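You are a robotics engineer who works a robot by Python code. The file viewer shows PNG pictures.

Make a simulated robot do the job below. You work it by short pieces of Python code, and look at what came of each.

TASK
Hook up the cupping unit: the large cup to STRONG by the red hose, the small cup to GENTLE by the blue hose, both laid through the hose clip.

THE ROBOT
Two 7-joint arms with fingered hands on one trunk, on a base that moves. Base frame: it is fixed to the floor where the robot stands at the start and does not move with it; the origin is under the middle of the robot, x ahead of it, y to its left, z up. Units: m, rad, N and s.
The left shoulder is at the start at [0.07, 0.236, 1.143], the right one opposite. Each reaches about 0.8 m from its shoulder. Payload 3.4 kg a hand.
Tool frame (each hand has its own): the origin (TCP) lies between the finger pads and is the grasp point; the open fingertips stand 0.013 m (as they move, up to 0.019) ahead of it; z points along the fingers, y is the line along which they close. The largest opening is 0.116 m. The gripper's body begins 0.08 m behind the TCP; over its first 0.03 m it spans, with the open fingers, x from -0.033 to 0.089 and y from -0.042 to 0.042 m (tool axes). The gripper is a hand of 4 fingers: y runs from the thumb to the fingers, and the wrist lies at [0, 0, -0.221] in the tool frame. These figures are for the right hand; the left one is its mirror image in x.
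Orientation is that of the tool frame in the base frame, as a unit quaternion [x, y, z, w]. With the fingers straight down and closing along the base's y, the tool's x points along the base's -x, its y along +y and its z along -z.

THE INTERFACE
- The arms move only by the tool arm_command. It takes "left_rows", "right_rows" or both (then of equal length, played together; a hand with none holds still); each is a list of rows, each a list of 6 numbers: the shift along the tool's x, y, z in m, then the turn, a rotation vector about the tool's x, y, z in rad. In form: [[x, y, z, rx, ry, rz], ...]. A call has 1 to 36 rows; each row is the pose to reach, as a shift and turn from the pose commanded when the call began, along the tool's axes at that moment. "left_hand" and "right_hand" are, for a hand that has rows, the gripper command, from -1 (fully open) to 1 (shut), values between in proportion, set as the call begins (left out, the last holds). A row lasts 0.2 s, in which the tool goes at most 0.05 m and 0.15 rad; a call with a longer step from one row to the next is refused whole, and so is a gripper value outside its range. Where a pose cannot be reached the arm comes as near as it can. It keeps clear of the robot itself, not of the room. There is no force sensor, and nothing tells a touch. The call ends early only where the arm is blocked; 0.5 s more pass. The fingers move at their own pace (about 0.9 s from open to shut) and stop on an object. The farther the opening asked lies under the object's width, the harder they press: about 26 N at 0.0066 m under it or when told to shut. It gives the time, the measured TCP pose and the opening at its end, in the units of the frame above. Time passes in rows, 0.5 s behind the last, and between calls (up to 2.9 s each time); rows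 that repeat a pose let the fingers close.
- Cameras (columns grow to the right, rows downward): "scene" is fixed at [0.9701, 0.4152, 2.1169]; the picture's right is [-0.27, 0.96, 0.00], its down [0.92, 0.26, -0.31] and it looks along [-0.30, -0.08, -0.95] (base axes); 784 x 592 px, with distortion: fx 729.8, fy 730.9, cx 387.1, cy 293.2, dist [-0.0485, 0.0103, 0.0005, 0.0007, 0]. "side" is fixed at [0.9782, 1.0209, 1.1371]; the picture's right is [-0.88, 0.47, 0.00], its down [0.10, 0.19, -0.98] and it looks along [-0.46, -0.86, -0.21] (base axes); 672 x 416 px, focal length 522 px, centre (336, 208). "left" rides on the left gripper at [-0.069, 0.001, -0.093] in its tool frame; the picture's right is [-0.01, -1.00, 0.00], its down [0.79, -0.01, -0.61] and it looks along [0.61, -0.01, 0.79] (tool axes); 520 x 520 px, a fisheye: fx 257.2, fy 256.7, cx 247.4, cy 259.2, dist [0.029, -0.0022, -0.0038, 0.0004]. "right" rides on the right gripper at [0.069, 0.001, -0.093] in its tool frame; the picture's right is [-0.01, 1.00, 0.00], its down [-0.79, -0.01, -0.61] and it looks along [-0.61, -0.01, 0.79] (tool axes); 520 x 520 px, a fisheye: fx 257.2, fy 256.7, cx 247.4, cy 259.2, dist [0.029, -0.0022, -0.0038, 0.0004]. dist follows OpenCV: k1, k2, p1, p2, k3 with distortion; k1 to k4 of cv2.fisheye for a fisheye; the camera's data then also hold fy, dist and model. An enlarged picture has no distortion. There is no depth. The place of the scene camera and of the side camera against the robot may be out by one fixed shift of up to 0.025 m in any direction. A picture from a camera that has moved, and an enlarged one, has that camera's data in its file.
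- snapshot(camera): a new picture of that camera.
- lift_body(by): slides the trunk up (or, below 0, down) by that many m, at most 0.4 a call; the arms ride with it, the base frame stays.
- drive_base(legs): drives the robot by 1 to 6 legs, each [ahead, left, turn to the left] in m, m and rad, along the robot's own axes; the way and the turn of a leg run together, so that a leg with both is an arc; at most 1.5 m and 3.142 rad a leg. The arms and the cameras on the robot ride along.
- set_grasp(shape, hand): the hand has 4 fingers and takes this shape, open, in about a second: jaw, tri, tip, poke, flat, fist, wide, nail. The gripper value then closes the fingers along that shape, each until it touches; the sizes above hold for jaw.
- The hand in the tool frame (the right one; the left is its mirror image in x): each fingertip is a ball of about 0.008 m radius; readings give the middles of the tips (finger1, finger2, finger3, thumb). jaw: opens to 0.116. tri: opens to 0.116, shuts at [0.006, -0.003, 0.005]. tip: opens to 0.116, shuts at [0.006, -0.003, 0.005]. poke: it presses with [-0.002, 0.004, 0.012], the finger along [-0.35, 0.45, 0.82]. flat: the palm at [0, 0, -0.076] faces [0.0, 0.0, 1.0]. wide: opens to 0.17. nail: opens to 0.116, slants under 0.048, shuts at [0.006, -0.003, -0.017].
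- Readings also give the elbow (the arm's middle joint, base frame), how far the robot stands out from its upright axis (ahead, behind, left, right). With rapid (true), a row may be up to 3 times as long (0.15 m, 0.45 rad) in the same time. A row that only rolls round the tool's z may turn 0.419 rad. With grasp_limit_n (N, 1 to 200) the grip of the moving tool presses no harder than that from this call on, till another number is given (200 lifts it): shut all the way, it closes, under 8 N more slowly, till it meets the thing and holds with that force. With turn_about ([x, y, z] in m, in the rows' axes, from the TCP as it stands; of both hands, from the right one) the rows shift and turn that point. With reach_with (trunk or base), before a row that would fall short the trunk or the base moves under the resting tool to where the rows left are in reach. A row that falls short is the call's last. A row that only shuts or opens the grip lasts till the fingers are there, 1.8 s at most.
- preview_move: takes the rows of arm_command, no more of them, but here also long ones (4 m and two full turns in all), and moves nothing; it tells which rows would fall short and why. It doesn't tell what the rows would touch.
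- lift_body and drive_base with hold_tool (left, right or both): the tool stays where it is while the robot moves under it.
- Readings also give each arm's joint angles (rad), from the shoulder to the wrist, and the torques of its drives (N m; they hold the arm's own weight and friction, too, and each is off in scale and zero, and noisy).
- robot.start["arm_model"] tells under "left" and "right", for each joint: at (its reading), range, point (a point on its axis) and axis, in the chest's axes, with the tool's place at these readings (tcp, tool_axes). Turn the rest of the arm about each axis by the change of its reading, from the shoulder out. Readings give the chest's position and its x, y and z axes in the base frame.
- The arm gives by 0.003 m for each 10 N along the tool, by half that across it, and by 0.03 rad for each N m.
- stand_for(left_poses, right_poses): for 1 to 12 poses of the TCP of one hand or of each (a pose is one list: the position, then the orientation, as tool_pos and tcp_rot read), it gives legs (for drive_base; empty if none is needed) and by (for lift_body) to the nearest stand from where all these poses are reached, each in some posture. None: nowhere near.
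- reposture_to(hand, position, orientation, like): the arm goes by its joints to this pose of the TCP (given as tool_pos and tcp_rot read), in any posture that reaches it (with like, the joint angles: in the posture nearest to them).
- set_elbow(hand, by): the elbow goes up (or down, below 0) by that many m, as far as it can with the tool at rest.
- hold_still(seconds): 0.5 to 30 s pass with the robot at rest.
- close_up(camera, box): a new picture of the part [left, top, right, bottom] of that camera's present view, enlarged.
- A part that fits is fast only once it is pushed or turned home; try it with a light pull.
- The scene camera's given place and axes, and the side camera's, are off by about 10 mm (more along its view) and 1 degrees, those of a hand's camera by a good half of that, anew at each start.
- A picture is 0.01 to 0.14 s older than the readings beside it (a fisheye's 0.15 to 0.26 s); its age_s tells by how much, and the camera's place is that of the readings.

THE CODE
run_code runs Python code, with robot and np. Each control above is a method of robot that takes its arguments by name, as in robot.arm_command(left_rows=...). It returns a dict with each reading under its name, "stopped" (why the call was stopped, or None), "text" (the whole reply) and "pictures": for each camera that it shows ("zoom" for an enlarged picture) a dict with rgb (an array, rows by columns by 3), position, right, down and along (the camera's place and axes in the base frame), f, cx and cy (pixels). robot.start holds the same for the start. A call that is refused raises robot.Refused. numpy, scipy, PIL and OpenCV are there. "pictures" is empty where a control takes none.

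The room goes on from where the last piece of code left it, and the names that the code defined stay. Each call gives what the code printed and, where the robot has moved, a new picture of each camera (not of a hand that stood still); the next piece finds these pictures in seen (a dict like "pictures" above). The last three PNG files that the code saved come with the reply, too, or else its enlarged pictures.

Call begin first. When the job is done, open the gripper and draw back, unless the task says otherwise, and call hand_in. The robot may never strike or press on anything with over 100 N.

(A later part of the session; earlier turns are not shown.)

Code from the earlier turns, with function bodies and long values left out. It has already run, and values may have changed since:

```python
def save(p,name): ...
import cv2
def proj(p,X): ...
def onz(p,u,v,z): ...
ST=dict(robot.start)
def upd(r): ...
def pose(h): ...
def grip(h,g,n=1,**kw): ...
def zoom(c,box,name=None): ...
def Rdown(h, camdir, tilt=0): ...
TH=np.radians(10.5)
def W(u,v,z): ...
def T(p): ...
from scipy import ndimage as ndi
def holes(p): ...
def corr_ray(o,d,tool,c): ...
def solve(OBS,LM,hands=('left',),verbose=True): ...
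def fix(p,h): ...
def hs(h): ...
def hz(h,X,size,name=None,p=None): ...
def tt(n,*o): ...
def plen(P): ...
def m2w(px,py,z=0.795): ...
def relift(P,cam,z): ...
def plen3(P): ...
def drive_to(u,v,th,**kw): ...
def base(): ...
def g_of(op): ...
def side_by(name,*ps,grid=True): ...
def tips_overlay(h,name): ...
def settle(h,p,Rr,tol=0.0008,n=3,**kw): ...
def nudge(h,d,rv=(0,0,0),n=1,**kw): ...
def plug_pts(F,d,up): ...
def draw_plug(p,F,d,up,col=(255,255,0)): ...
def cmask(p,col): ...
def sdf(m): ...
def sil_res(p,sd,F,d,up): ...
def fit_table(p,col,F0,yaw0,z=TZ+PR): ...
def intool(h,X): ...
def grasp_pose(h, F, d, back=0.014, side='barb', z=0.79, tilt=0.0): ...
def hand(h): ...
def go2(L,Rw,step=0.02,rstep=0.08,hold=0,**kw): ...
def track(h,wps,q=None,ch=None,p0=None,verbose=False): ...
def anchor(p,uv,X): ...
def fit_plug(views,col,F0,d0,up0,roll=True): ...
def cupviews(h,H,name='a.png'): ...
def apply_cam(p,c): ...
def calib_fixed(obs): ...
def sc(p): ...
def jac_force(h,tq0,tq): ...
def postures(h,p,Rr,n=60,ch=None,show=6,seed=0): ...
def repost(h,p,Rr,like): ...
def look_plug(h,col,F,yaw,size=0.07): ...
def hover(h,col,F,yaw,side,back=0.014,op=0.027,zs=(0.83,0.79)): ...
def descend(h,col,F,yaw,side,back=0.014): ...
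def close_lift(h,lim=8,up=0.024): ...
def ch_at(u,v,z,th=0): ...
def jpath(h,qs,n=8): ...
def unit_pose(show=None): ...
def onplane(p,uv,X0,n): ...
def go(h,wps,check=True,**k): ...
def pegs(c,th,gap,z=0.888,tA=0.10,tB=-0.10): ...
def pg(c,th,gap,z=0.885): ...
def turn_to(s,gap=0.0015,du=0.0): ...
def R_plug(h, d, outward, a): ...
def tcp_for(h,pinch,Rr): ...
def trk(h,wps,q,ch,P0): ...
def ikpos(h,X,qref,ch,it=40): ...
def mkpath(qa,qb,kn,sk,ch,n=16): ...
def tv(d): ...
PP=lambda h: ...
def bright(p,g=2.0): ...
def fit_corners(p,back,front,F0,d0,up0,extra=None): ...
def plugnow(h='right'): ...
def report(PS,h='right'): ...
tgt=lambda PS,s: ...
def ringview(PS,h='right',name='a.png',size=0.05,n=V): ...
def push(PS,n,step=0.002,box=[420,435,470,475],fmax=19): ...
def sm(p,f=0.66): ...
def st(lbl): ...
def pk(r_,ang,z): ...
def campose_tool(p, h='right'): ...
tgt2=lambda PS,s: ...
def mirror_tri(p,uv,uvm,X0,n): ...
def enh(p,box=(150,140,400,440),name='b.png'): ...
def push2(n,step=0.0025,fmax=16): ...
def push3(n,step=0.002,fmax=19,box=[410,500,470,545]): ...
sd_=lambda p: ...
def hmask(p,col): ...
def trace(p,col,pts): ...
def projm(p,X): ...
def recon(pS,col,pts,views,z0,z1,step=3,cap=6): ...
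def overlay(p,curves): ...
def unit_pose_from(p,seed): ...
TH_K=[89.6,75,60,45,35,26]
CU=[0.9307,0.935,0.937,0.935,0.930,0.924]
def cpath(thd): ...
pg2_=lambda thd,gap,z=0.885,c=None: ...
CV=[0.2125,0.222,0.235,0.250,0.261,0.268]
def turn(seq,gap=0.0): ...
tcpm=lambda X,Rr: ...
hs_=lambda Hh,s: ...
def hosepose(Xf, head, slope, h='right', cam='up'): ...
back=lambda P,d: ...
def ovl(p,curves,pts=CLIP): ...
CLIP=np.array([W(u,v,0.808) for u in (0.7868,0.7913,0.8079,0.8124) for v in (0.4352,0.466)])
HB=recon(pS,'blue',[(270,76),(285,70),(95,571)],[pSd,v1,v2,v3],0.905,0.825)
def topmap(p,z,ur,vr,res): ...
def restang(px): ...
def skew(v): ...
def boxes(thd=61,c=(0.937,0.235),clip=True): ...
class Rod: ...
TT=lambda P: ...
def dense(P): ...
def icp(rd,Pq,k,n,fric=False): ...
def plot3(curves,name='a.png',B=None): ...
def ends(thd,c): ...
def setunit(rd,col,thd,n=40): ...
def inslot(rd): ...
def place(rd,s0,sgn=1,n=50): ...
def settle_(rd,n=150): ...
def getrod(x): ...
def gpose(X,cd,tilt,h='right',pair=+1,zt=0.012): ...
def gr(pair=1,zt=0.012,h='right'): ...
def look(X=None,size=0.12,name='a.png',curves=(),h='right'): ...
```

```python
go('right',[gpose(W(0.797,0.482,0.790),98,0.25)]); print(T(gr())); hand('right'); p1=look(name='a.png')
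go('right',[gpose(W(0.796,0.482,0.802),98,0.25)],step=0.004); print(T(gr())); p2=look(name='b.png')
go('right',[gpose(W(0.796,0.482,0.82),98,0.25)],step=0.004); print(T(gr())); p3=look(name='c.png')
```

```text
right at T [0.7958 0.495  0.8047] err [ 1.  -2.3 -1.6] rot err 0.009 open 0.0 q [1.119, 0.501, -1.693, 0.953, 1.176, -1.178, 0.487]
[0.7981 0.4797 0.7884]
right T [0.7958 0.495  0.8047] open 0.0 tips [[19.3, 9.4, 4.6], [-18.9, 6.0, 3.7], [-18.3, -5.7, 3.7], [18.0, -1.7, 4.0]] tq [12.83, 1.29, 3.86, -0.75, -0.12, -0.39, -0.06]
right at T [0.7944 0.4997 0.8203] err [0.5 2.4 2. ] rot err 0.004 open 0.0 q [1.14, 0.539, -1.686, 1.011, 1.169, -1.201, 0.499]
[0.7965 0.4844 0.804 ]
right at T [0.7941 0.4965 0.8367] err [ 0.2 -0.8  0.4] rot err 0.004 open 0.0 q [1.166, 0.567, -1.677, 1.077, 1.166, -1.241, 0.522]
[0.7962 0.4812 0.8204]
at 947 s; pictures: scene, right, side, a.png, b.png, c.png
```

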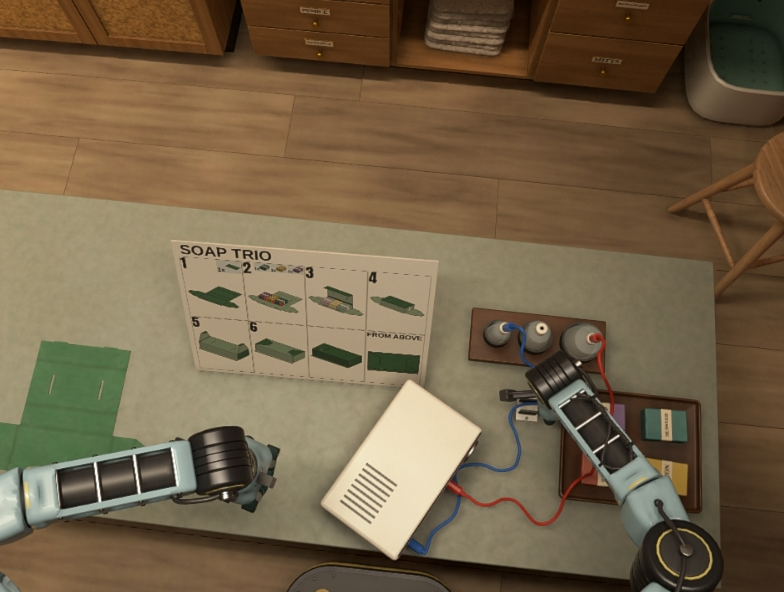

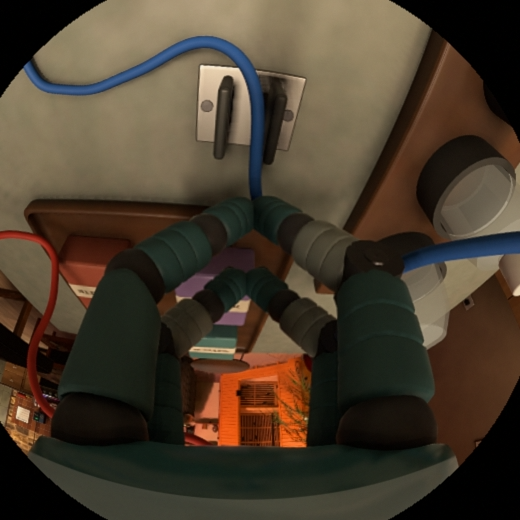

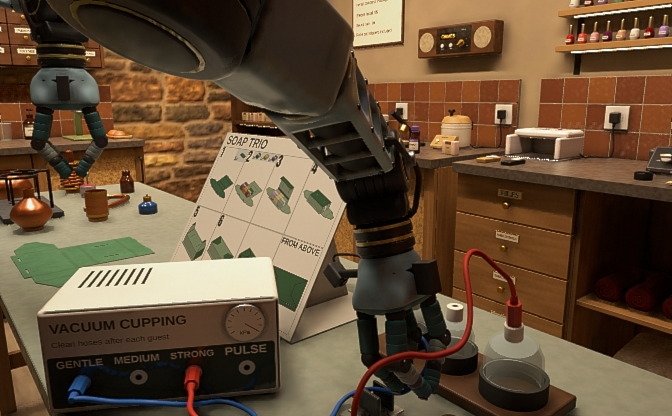

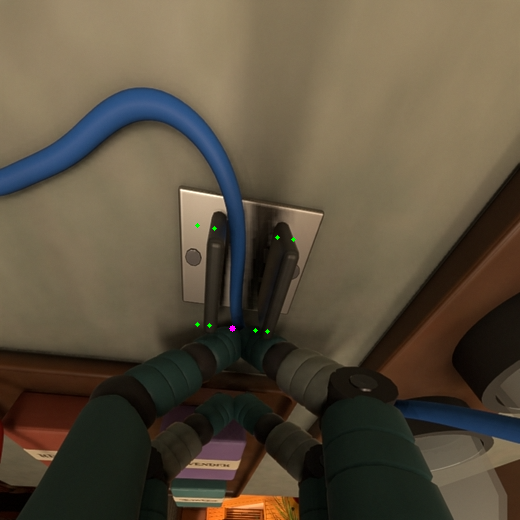

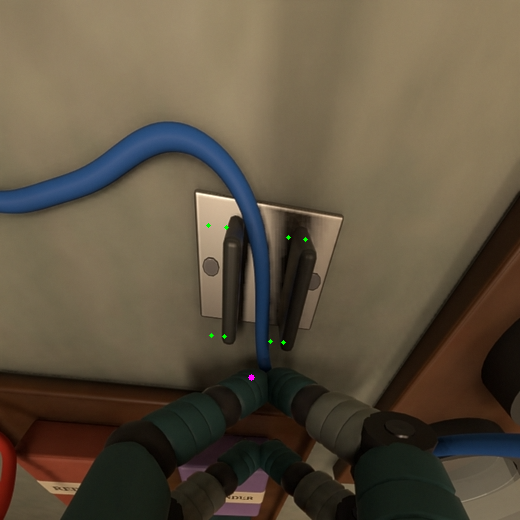

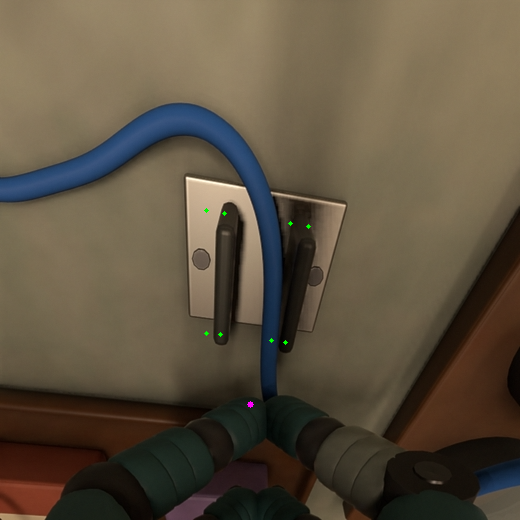

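```python
go('right',[gpose(W(0.801,0.482,0.812),100,0.33)],step=0.01)
go('right',[gpose(W(0.801,0.482,0.789),100,0.33)],step=0.008); print(T(gr())); p1=look(name='a.png')
go('right',[gpose(W(0.778,0.482,0.788),100,0.33)],step=0.006); print(T(gr())); hand('right'); p2=look(name='b.png')
go('right',[gpose(W(0.770,0.484,0.80),100,0.33),gpose(W(0.765,0.486,0.825),100,0.33)],step=0.004); print(T(gr())); p3=look(name='c.png')
```

```text
right at T [0.7968 0.4942 0.8285] err [-1.8 -1.7 -1. ] rot err 0.004 open 0.0 q [1.18, 0.539, -1.756, 1.091, 1.114, -1.234, 0.574]
right at T [0.7982 0.4976 0.8068] err [-0.3  1.7  0.3] rot err 0.008 open 0.0 q [1.138, 0.492, -1.756, 1.002, 1.108, -1.201, 0.552]
[0.8008 0.4838 0.7892]
right at T [0.7785 0.4966 0.8064] err [3.  0.8 0.9] rot err 0.006 open 0.0 q [1.127, 0.408, -1.726, 0.833, 1.136, -1.175, 0.457]
[0.781  0.4827 0.789 ]
right T [0.7785 0.4966 0.8064] open 0.0 tips [[19.0, 7.4, 5.3], [-18.9, 6.0, 3.7], [-18.3, -5.7, 3.7], [18.6, -3.1, 4.9]] tq [15.47, 0.73, 3.99, -1.09, -0.52, 0.15, -0.04]
right at T [0.7606 0.4991 0.841 ] err [-2.  -0.8 -1.5] rot err 0.004 open 0.0 q [1.185, 0.421, -1.695, 0.846, 1.148, -1.241, 0.419]
[0.7631 0.4851 0.8235]
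at 954 s; pictures: scene, right, side, a.png, b.png, c.png
```

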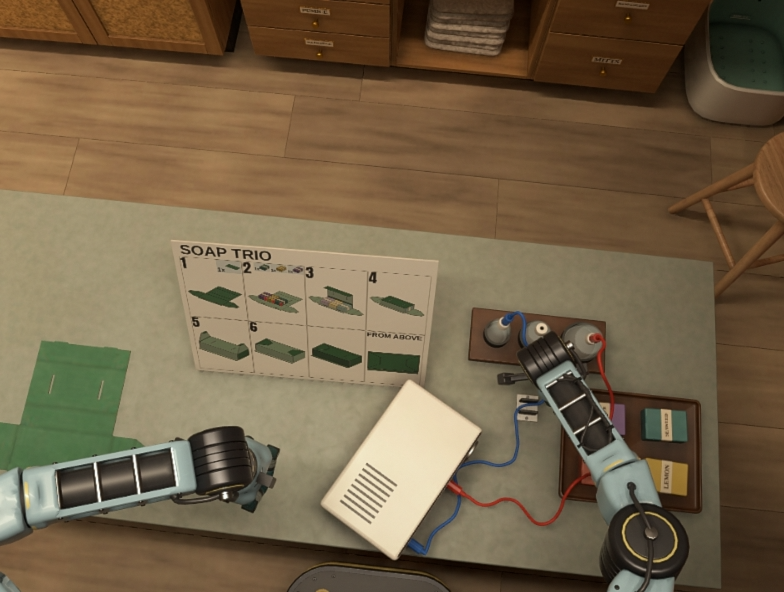

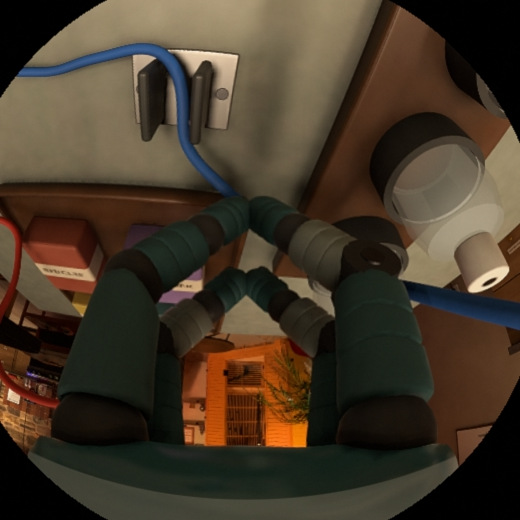

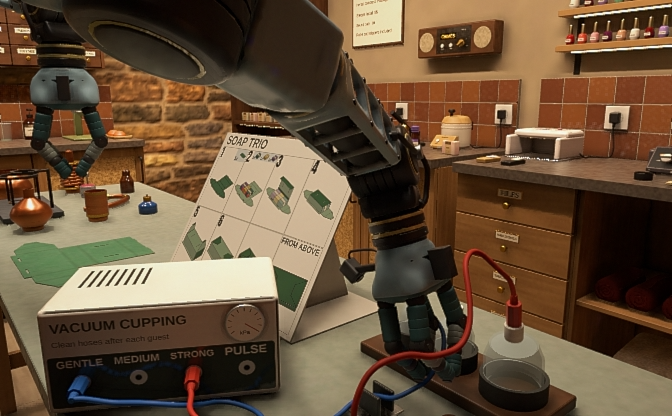

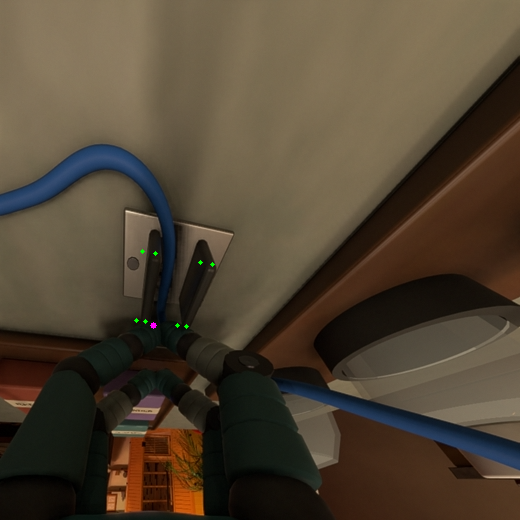

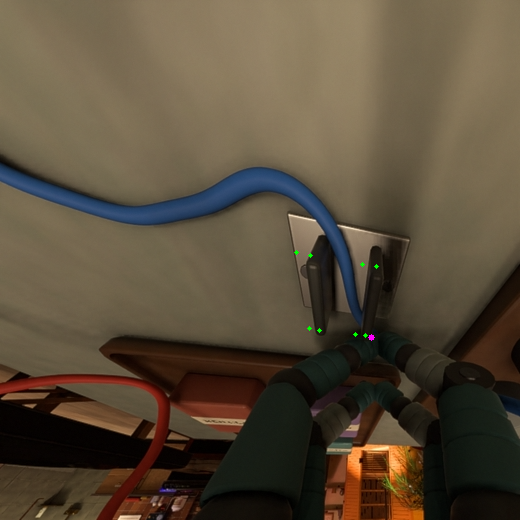

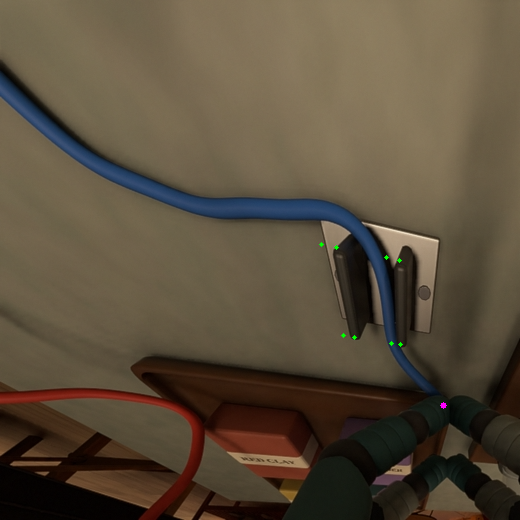

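```python
go('right',[gpose(W(0.765,0.486,0.85),100,0.33)],step=0.004); p1=look(name='a.png',size=0.14)
go('right',[gpose(W(0.775,0.484,0.88),100,0.30),gpose(W(0.80,0.47,0.91),105,0.25)],step=0.008); p2=look(name='b.png',size=0.16)
pSd=sd_(zoom('side',[300,280,520,416],'c.png'))
```

```text
right at T [0.7625 0.4986 0.8674] err [-0.  -1.3 -0.1] rot err 0.007 open 0.0 q [1.23, 0.475, -1.682, 0.956, 1.14, -1.311, 0.456]
right at T [0.7958 0.4866 0.9272] err [-0.2  1.7  0.9] rot err 0.006 open 0.0 q [1.339, 0.712, -1.67, 1.377, 1.213, -1.4, 0.487]
at 960 s; pictures: scene, right, side, a.png, b.png, c.png
```

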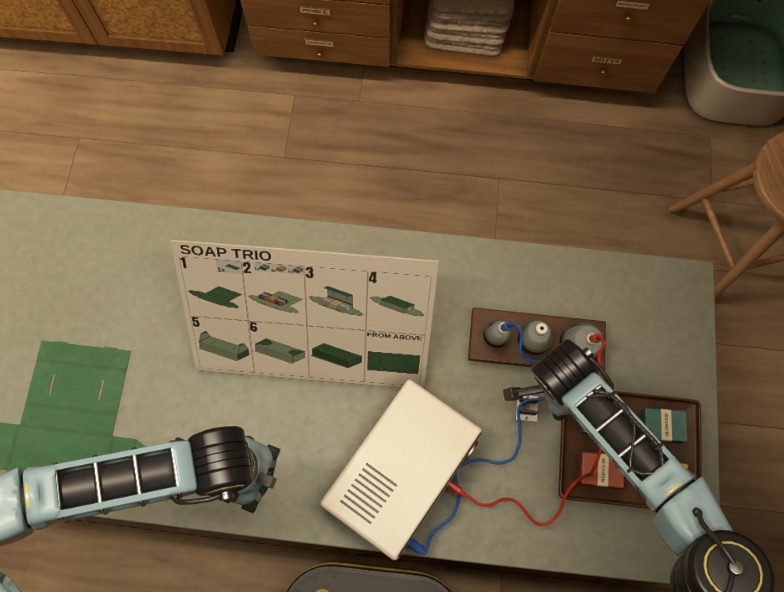

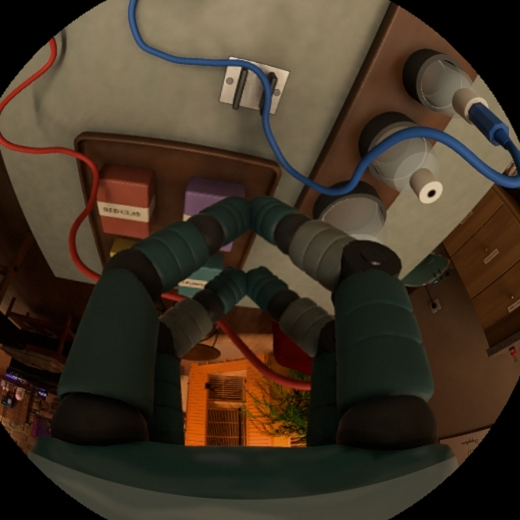

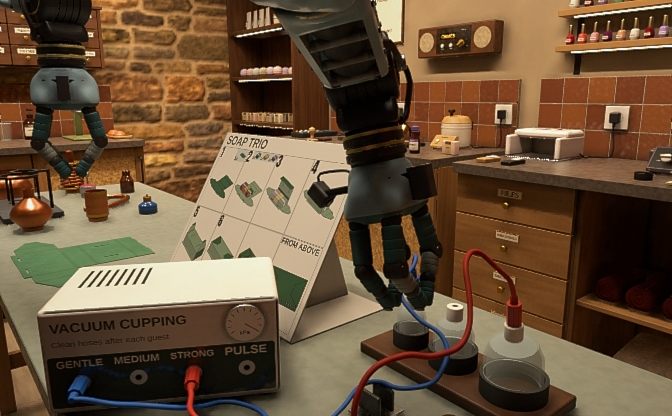

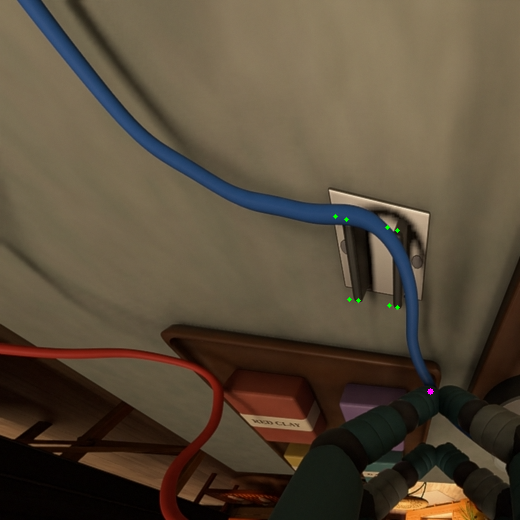

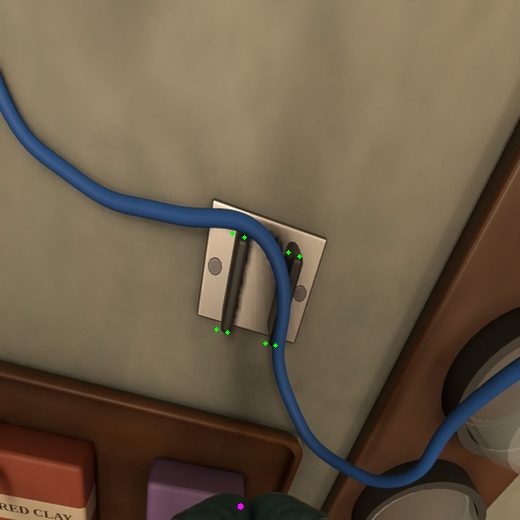

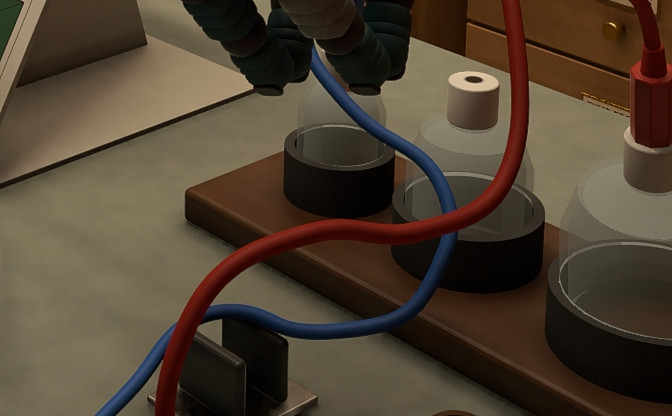

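```python
go('right',[gpose(W(0.82,0.46,0.93),110,0.15)])
upd(robot.set_grasp(shape='poke',hand='right')); hand('right')
v1=hz('right',W(0.79,0.46,0.81),0.25); save(v1,'a.png')
pS=sc(zoom('scene',[400,290,720,560],'b.png')); pSd=sd_(zoom('side',[40,220,560,416],'c.png'))
```

```text
right at T [0.8153 0.4759 0.9443] err [ 1.1 -0.1 -0.4] rot err 0.003 open 0.0 q [1.347, 0.805, -1.627, 1.503, 1.288, -1.4, 0.398]
right T [0.8155 0.4761 0.9443] open 0.0 tips [[18.6, 12.1, -16.5], [-19.2, 12.1, -18.0], [-18.8, -11.1, -17.1], [2.7, 3.2, 5.8]] tq [13.33, 0.93, 6.09, 0.13, -0.03, -0.05, -0.09]
at 963 s; pictures: scene, right, side, a.png, b.png, c.png
```

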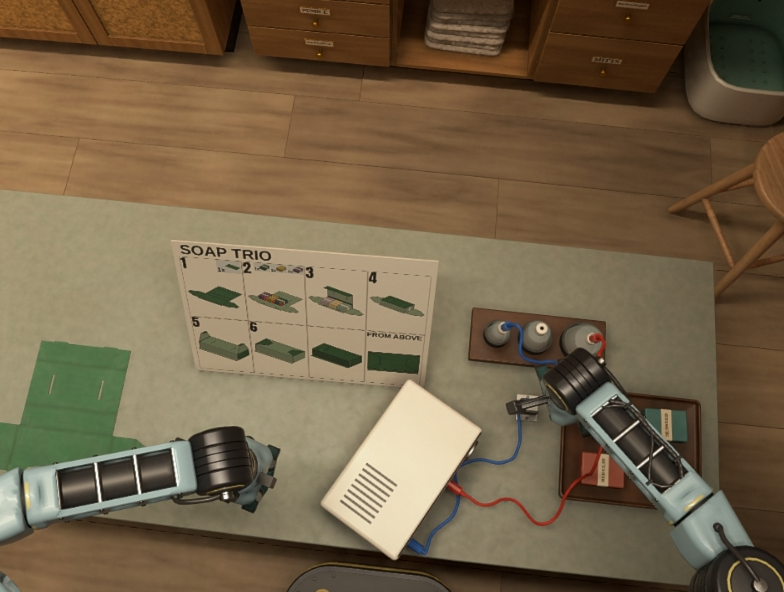

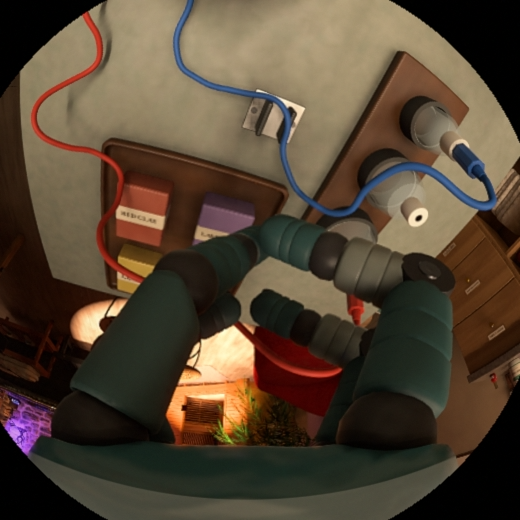

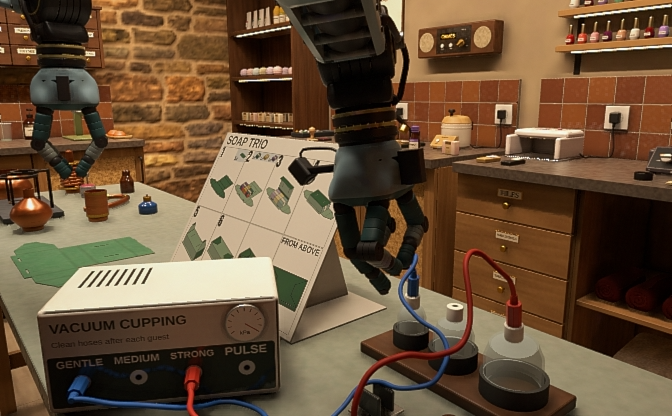

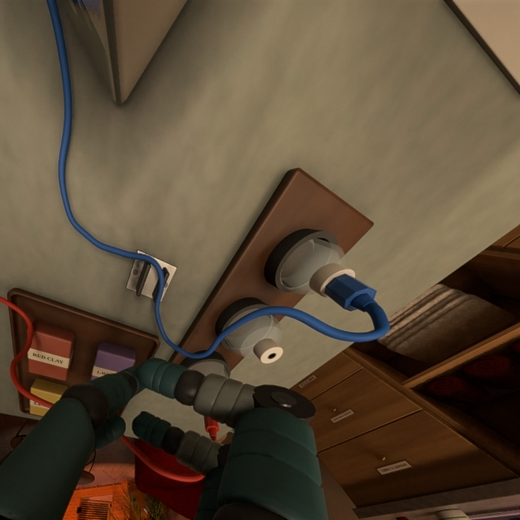

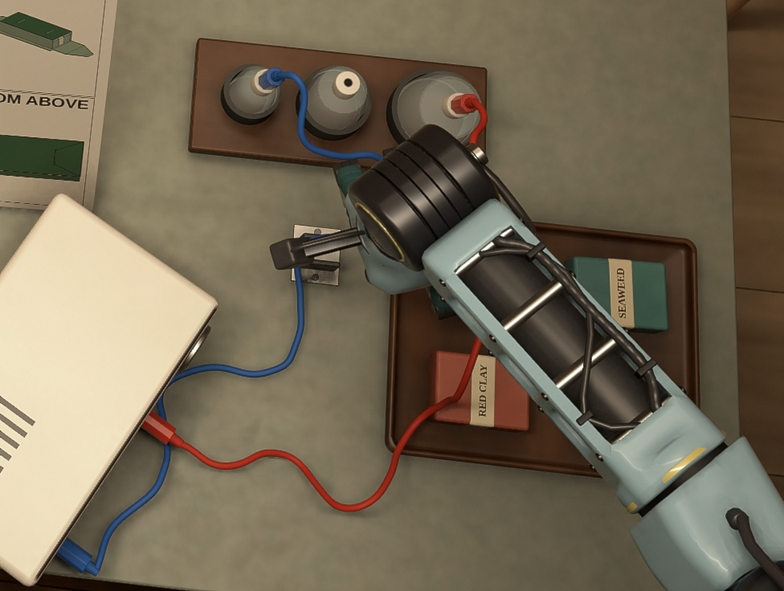

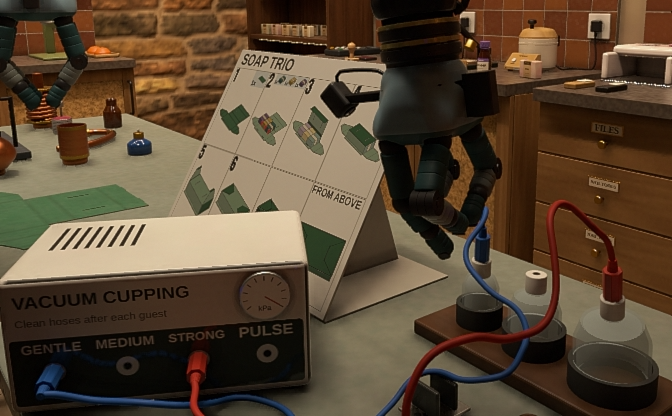

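```python
v1=hz('right',W(0.79,0.46,0.81),0.15); save(ovl(v1,[]),'a.png'); pSd2=sd_(zoom('side',[300,280,520,416])); save(ovl(pSd2,[]),'b.png')
def endpts(p,col):
    m=hmask(p,col); lab,n=ndi.label(m); k=np.argmax(np.bincount(lab.ravel())[1:])+1; yy,xx=np.where(lab==k); return xx,yy
xx,yy=endpts(v1,'blue'); print(xx[yy.argmin()],yy.min(), xx.max(),yy[xx.argmax()],xx.min(),yy[xx.argmin()])
```

```text
0 92 519 376 0 92
at 963 s; pictures: a.png, b.png
```

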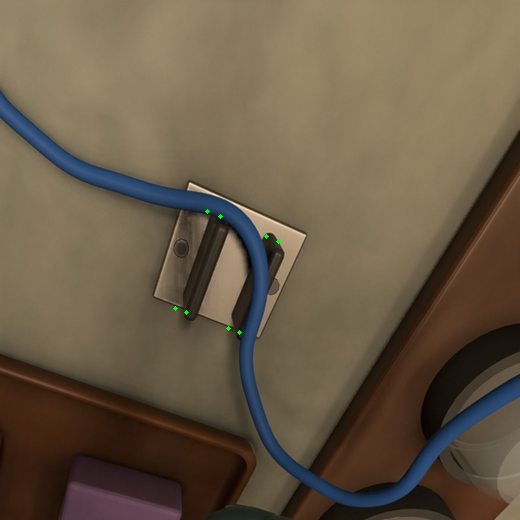

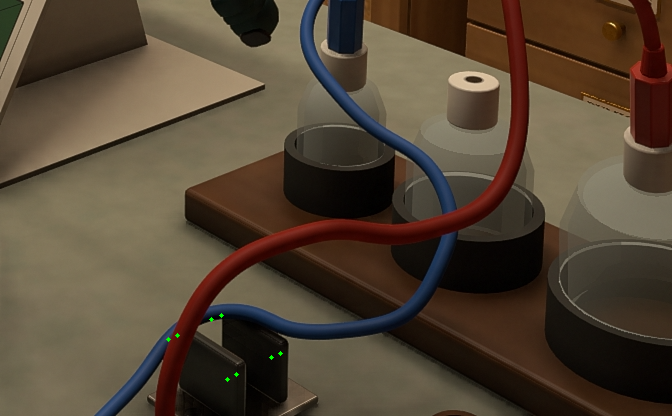

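```python
print([T(x) for x in CLIP])
H1=recon(v1,'blue',[(515,385),(360,498),(255,280),(5,100)],[pSd2,pSd,p2],0.87,0.79)
for i in range(0,len(H1),2): print(i*5,T(H1[i]))
tt('wall+u +v top',(v1,191,316),(pSd2,240,362)); tt('wall-u +v top',(p2,275,342),(pSd2,285,338)); tt('wall-u -v top',(v1,278,246),(pSd2,226,316))
```

```text
[array([0.7868, 0.4352, 0.808 ]), array([0.7868, 0.466 , 0.808 ]), array([0.7913, 0.4352, 0.808 ]), array([0.7913, 0.466 , 0.808 ]), array([0.8079, 0.4352, 0.808 ]), array([0.8079, 0.466 , 0.808 ]), array([0.8124, 0.4352, 0.808 ]), array([0.8124, 0.466 , 0.808 ])]
0 [0.7257 0.4326 0.8759]
10 [0.7322 0.4342 0.8832]
20 [0.7384 0.435  0.8909]
30 [0.7448 0.4354 0.8986]
40 [0.7508 0.4398 0.9033]
50 [0.7568 0.4436 0.9102]
60 [0.758  0.449  0.9107]
70 [0.7528 0.4529 0.9032]
80 [0.7476 0.4567 0.8956]
90 [0.7423 0.4605 0.8879]
100 [0.7372 0.4645 0.8804]
110 [0.732  0.4686 0.8728]
120 [0.7271 0.4731 0.8654]
130 [0.7225 0.4782 0.8581]
140 [0.7266 0.4858 0.856 ]
150 [0.7313 0.4914 0.8515]
160 [0.7369 0.4949 0.8468]
170 [0.7438 0.4959 0.8397]
180 [0.7508 0.496  0.8326]
190 [0.7588 0.4935 0.8275]
200 [0.7663 0.488  0.824 ]
210 [0.773  0.4811 0.8213]
220 [0.7791 0.4735 0.819 ]
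230 [0.7838 0.4648 0.818 ]
240 [0.7873 0.4557 0.819 ]
250 [0.7896 0.4461 0.8176]
260 [0.7935 0.4375 0.8149]
270 [0.8    0.4339 0.8087]
280 [0.8075 0.4321 0.8097]
290 [0.8163 0.4335 0.8071]
300 [0.8252 0.4359 0.8033]
310 [0.8344 0.4376 0.8   ]
320 [0.8438 0.4388 0.7968]
330 [0.8521 0.4398 0.7949]
340 [0.856  0.4412 0.7858]
350 [0.8644 0.439  0.783 ]
360 [0.8712 0.4352 0.7885]
370 [0.879  0.4314 0.7929]
wall+u +v top [0.8062 0.4637 0.8119] [0.2623 0.2623]
wall-u +v top [0.7859 0.4627 0.8121] [2.0793 2.0793]
wall-u -v top [0.7857 0.4344 0.8076] [0.2637 0.2637]
at 963 s; pictures: none, as the robot has not moved
```

```python
print(TH_K,CU,CV)
TH_K=[61,52,45,35,26,20]; CU=[0.937,0.937,0.933,0.918,0.902,0.895]; CV=[0.235,0.240,0.245,0.250,0.252,0.252]
for a in (61,45,26):
    L,Rw=pg2_(a,0.001); print(a,T(L[0]),T(Rw[0]))
L,Rw=pg2_(61,0.015)
up=lambda P,d:(P[0]+[0,0,d],P[1])
print(T(pose('left')[0]),ST['left_joint angles'],ST['right_joint angles'])
track('left',[up(L,0.08),L,pg2_(45,0)[0],pg2_(26,0)[0]]); track('right',[up(Rw,0.08),Rw,pg2_(45,0)[1],pg2_(26,0)[1]])
```

```text
[89.6, 75, 60, 45, 35, 26] [0.9307, 0.935, 0.937, 0.935, 0.93, 0.924] [0.2125, 0.222, 0.235, 0.25, 0.261, 0.268]
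61 [0.8178 0.185  0.885 ] [1.0737 0.2753 0.885 ]
45 [0.8047 0.2298 0.885 ] [1.0755 0.2461 0.885 ]
26 [0.7757 0.2794 0.885 ] [1.0371 0.2066 0.885 ]
[0.9815 0.0209 1.0233] [1.859, 0.998, -2.014, 2.262, -1.578, 1.319, 0.967] [1.347, 0.805, -1.627, 1.503, 1.288, -1.4, 0.398]
[ 1.22 -0.37 -1.57  0.29 -1.79  1.25 -0.42] worst 0.0267 maxstep 0.24 min|q6| 1.15 elbow [1.04 0.1  1.2 ] wrist [0.8  0.26 1.11]
[ 1.15  0.33 -1.78  1.91  1.08 -1.41 -0.35] worst 0.0002 maxstep 0.08 min|q6| 1.31 elbow [1.03 0.5  1.17] wrist [1.04 0.21 1.11]
at 963 s; pictures: none, as the robot has not moved
```

```python
a=sc(zoom('scene',[380,240,480,400],'a.png')); b=sd_(zoom('side',[240,120,420,360],'b.png'))
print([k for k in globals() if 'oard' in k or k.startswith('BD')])
```

```text
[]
at 963 s; pictures: a.png, b.png
```

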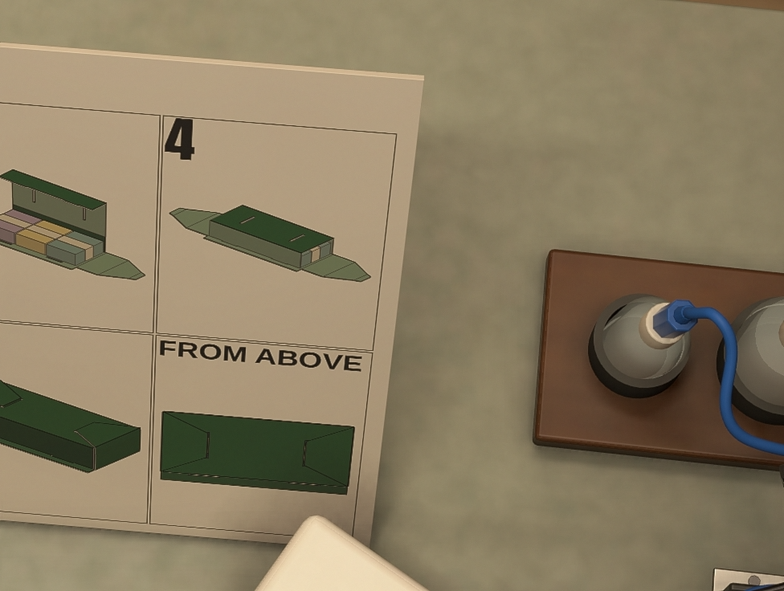

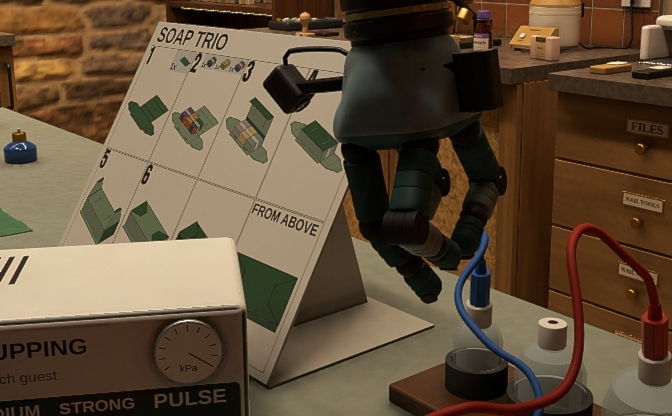

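```python
Bt=T(tt('top',(a,423,78),(pSd,425,68))); Bf=T(onz(b,268,385,0.78)); print('foot',Bf)
def bclear(P,h='left'):
    p,Rr=P; sx=-1 if h=='left' else 1
    pts={'cam':[(sx*0.089,y,z) for y in(-0.02,0.02) for z in(-0.075,-0.11)],'knuck':[(x,y,-0.04) for x in(-0.03,0.03) for y in(-0.068,0.068)],'tips':[(x,y,0.013) for x in(-0.027,0.027) for y in(-0.016,0.016)],'wrist':[(0.05*np.cos(t),0.05*np.sin(t),z) for t in np.arange(0,6.3,0.5) for z in(-0.12,-0.18,-0.25)]}
    e=np.array([Bt[0]-0.782,0,Bt[2]-0.78]); Lb=np.linalg.norm(e); e/=Lb; out={}
    for k,v in pts.items():
        d=[]
        for x in v:
            X=T(p+Rr.apply(x)); s=np.clip((X-[0.782,0,0.78])@e,0,Lb); c=np.array([0.782,np.clip(X[1],-0.18,0.256),0.78])+s*e; nrm=np.array([e[2],0,-e[0]])
            d.append(np.linalg.norm(X-c)*(1 if (X-c)@nrm>0 or X[1]>0.256 else -1))
        out[k]=round(min(d),3)
    return out
for a_ in (61,52,45,35,26): print(a_,bclear(pg2_(a_,0.001)[0]))
```

```text
top [0.6314 0.2549 1.048 ] [3.4105 3.4105]
foot [0.7754 0.2514 0.78  ]
61 {'cam': np.float64(0.067), 'knuck': np.float64(0.038), 'tips': np.float64(0.053), 'wrist': np.float64(0.099)}
52 {'cam': np.float64(0.052), 'knuck': np.float64(0.034), 'tips': np.float64(0.045), 'wrist': np.float64(0.092)}
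45 {'cam': np.float64(0.041), 'knuck': np.float64(0.03), 'tips': np.float64(0.038), 'wrist': np.float64(0.086)}
35 {'cam': np.float64(0.021), 'knuck': np.float64(0.045), 'tips': np.float64(0.024), 'wrist': np.float64(0.074)}
26 {'cam': np.float64(0.006), 'knuck': np.float64(0.068), 'tips': np.float64(0.025), 'wrist': np.float64(0.064)}
at 963 s; pictures: none, as the robot has not moved
```

```python
CU=[0.937,0.937,0.934,0.924,0.912,0.905]; CV=[0.235,0.241,0.247,0.254,0.258,0.258]
for a_ in (61,45,35,26): print(a_,bclear(pg2_(a_,0.001,z=0.887)[0]))
go('right',[(W(0.90,0.46,1.0),Rdown('right',TH+np.radians(150),0)),(W(1.0,0.36,1.03),Rdown('right',TH+np.radians(200),0))])
upd(robot.set_grasp(shape='jaw',hand='right')); print(ST['left_opening']); grip('right',g_of(0.003),grasp_limit_n=30)
drive_to(1.355,0.29,np.pi); upd(robot.lift_body(by=-0.03)); base(); hand('left'); hand('right')
L,Rw=pg2_(61,0.015,z=0.887)
track('left',[up(L,0.08),L,pg2_(45,0)[0],pg2_(26,0)[0]]); track('right',[up(Rw,0.08),Rw,pg2_(45,0)[1],pg2_(26,0)[1]])
pU=sc(zoom('scene',[300,360,520,570],'a.png'))
```

```text
61 {'cam': np.float64(0.068), 'knuck': np.float64(0.039), 'tips': np.float64(0.054), 'wrist': np.float64(0.1)}
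45 {'cam': np.float64(0.043), 'knuck': np.float64(0.032), 'tips': np.float64(0.04), 'wrist': np.float64(0.088)}
35 {'cam': np.float64(0.027), 'knuck': np.float64(0.052), 'tips': np.float64(0.03), 'wrist': np.float64(0.08)}
26 {'cam': np.float64(0.017), 'knuck': np.float64(0.078), 'tips': np.float64(0.034), 'wrist': np.float64(0.075)}
right at T [0.9994 0.3586 1.0307] err [-0.6 -1.4  0.7] rot err 0.013 open 0.0 q [1.463, 0.951, -1.592, 2.309, 1.442, -1.539, -0.555]
0.0042
base T [1.3545 0.2957] heading -3.1443 chest z 1.2878 out [0.421, 0.263, 0.522, 0.502]
base T [1.3546 0.2957] heading -3.1443 chest z 1.2578 out [0.421, 0.263, 0.521, 0.504]
left T [0.9881 0.111  0.9926] open 0.0042 tips [[-19.1, 10.2, 4.6], [19.5, 9.4, 5.5], [18.8, -10.0, 3.8], [-17.9, -10.0, 5.2]] tq [12.58, -1.49, 4.88, -1.01, 0.12, -0.05, -0.04]
right T [1.0083 0.4483 0.9992] open 0.0023 tips [[19.1, 10.1, 4.6], [-18.7, 9.9, 5.3], [-19.5, -10.1, 5.0], [19.1, -8.6, 5.5]] tq [9.32, -0.27, 5.35, -0.21, 0.03, 0.01, -0.12]
[ 1.39 -0.08 -1.9   0.65 -1.43  1.24 -0.37] worst 0.0002 maxstep 0.12 min|q6| 1.15 elbow [1.02 0.11 1.2 ] wrist [0.79 0.29 1.11]
[ 1.19  0.03 -1.73  1.69  1.17 -1.46 -0.32] worst 0.0 maxstep 0.07 min|q6| 1.39 elbow [1.03 0.51 1.15] wrist [1.05 0.21 1.11]
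at 975 s; pictures: scene, right, left, side, a.png
```

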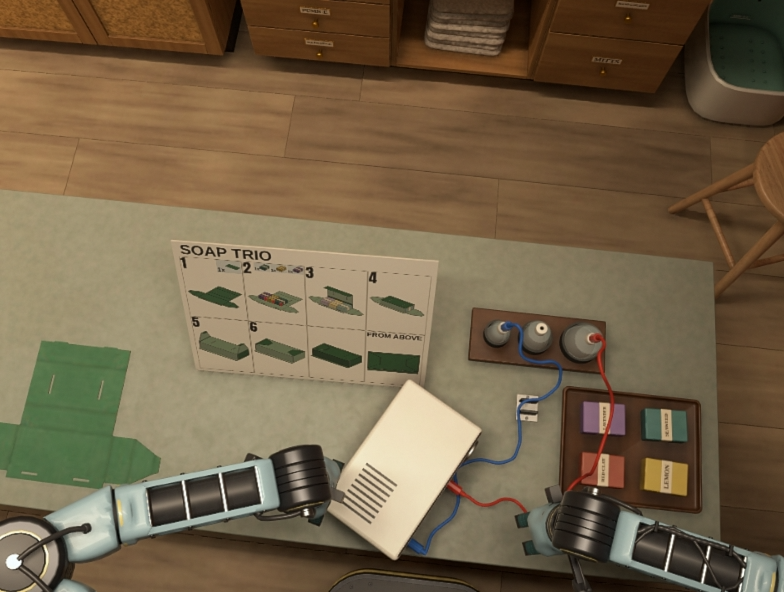

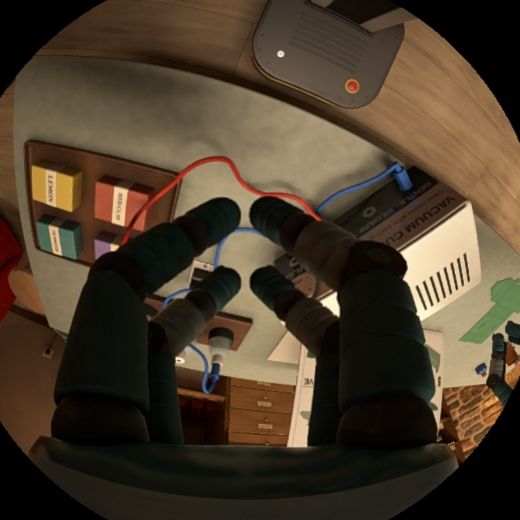

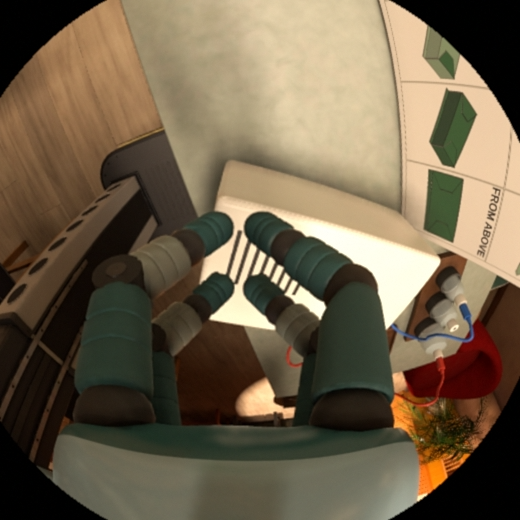

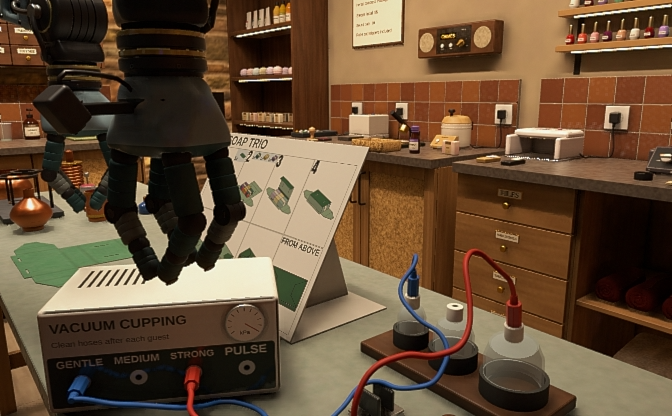

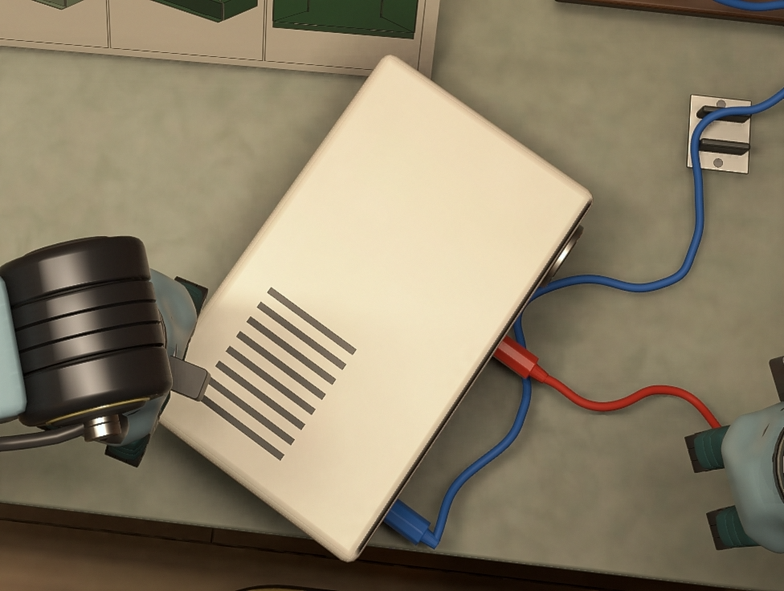

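```python
cs=np.array([T(onz(pU,x,y,0.905))[:2] for x,y in [(387,50),(596,197),(351,566)]]); print(cs,(cs[0]+cs[2])/2,np.degrees(np.arctan2(*(cs[1]-cs[2])[::-1]))-90,np.linalg.norm(cs[1]-cs[2]),np.linalg.norm(cs[1]-cs[0]))
L,Rw=pg2_(61,0.014,z=0.887)
go2(up(L,0.08),up(Rw,0.08),step=0.03,rstep=0.1)
go2(up(L,0.045),up(Rw,0.045),step=0.02)
```

```text
[[0.79   0.2265]
 [0.8653 0.358 ]
 [1.0846 0.2344]] [0.9373 0.2305] 60.59146814981892 0.25180339192999934 0.15150753370644623
left T [0.8137 0.1745 0.968 ] err [2.2 0.9 1. ] rot 0.006 open 0.0042 q [1.635, 0.45, -1.899, 1.36, -1.449, 1.286, 0.382]
right T [1.0791 0.2844 0.9682] err [-0.9 -2.3  1.2] rot 0.01 open 0.0023 q [1.384, 0.288, -1.684, 2.147, 1.33, -1.538, -0.763]
left T [0.8105 0.1745 0.9312] err [-1.   0.9 -0.8] rot 0.006 open 0.0042 q [1.567, 0.41, -1.918, 1.288, -1.475, 1.239, 0.36]
right T [1.0792 0.2888 0.9323] err [-0.8  2.1  0.3] rot 0.009 open 0.0023 q [1.328, 0.304, -1.759, 2.128, 1.225, -1.471, -0.773]
at 978 s; pictures: scene, right, left, side
```

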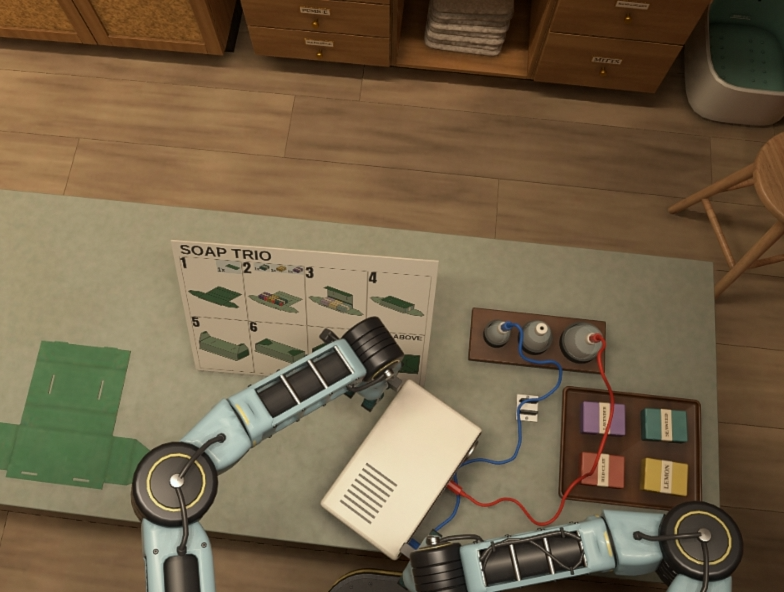

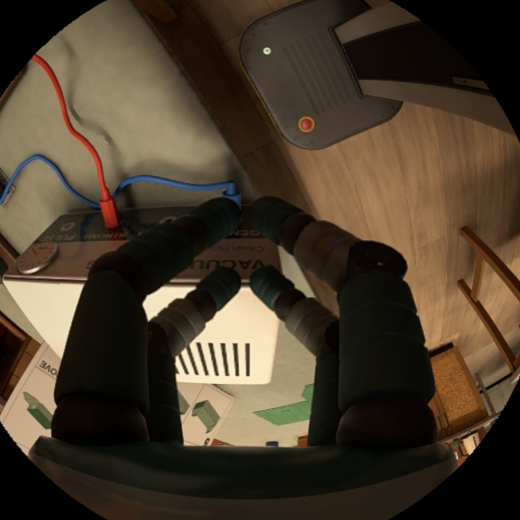

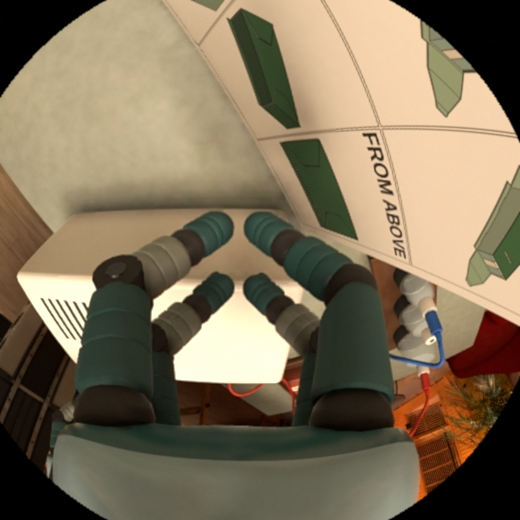

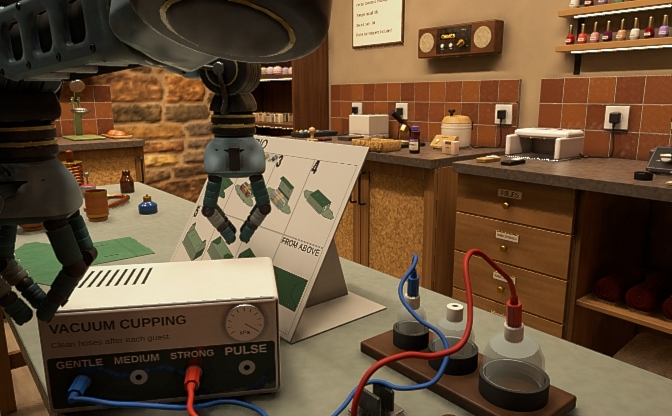

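```python
CV=[0.2325,0.240,0.247,0.254,0.258,0.258]
go2(*pg2_(61,0.014,z=0.887),step=0.012)
tqL=np.array(ST['left_joint torques']); tq0=np.array(ST['right_joint torques'])
go2(*pg2_(60.5,0.004,z=0.887),step=0.004)
turn([57,52,46],gap=0.001)
pU=sc(zoom('scene',[330,340,600,570],'a.png')); hz('right',W(0.93,0.34,0.79),0.2,'b.png')
```

```text
left T [0.811  0.1672 0.8879] err [-0.6 -3.9  0.9] rot 0.005 open 0.0042 q [1.484, 0.391, -1.944, 1.23, -1.517, 1.161, 0.34]
right T [1.0807 0.283  0.886 ] err [ 0.7 -1.2 -1. ] rot 0.006 open 0.0023 q [1.251, 0.269, -1.845, 2.035, 1.126, -1.401, -0.796]
left T [0.8143 0.1819 0.8864] err [-1.6  0.5 -0.6] rot 0.005 open 0.0042 q [1.478, 0.368, -1.941, 1.234, -1.52, 1.155, 0.361]
right T [1.0767 0.2761 0.888 ] err [1.3 1.5 1. ] rot 0.006 open 0.0023 q [1.253, 0.237, -1.831, 1.997, 1.145, -1.414, -0.801]
left T [0.8136 0.1907 0.8859] err [-1.  -3.5  0.9] rot 0.011 open 0.0048 q [1.468, 0.337, -1.932, 1.199, -1.517, 1.162, 0.304]
right T [1.077  0.2682 0.8843] err [ 0.9  1.7 -0.7] rot 0.005 open 0.0026 q [1.234, 0.216, -1.824, 1.972, 1.129, -1.414, -0.735]
   FL [ 6.7 11.6 -4.5] FR [-6.8 -9.6 -2.1]
left T [0.8099 0.2067 0.885 ] err [-1.5 -2.6  0. ] rot 0.007 open 0.0041 q [1.454, 0.274, -1.922, 1.134, -1.51, 1.18, 0.209]
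right T [1.0785 0.2557 0.8837] err [ 0.2 -2.7 -1.3] rot 0.006 open 0.0025 q [1.215, 0.178, -1.808, 1.936, 1.134, -1.433, -0.648]
   FL [  9.1  14.5 -11.3] FR [-8.6 -8.4 -2.1]
left T [0.8075 0.229  0.8842] err [ 1.1  0.4 -0.8] rot 0.008 open 0.0051 q [1.442, 0.194, -1.911, 1.061, -1.508, 1.196, 0.108]
right T [1.0761 0.2483 0.8847] err [-0.8 -1.3 -0.3] rot 0.006 open 0.0025 q [1.199, 0.166, -1.789, 1.918, 1.129, -1.442, -0.559]
   FL [10.5 12.2 -5.4] FR [-7.7 -2.1  1.6]
at 985 s; pictures: scene, right, left, side, a.png, b.png
```

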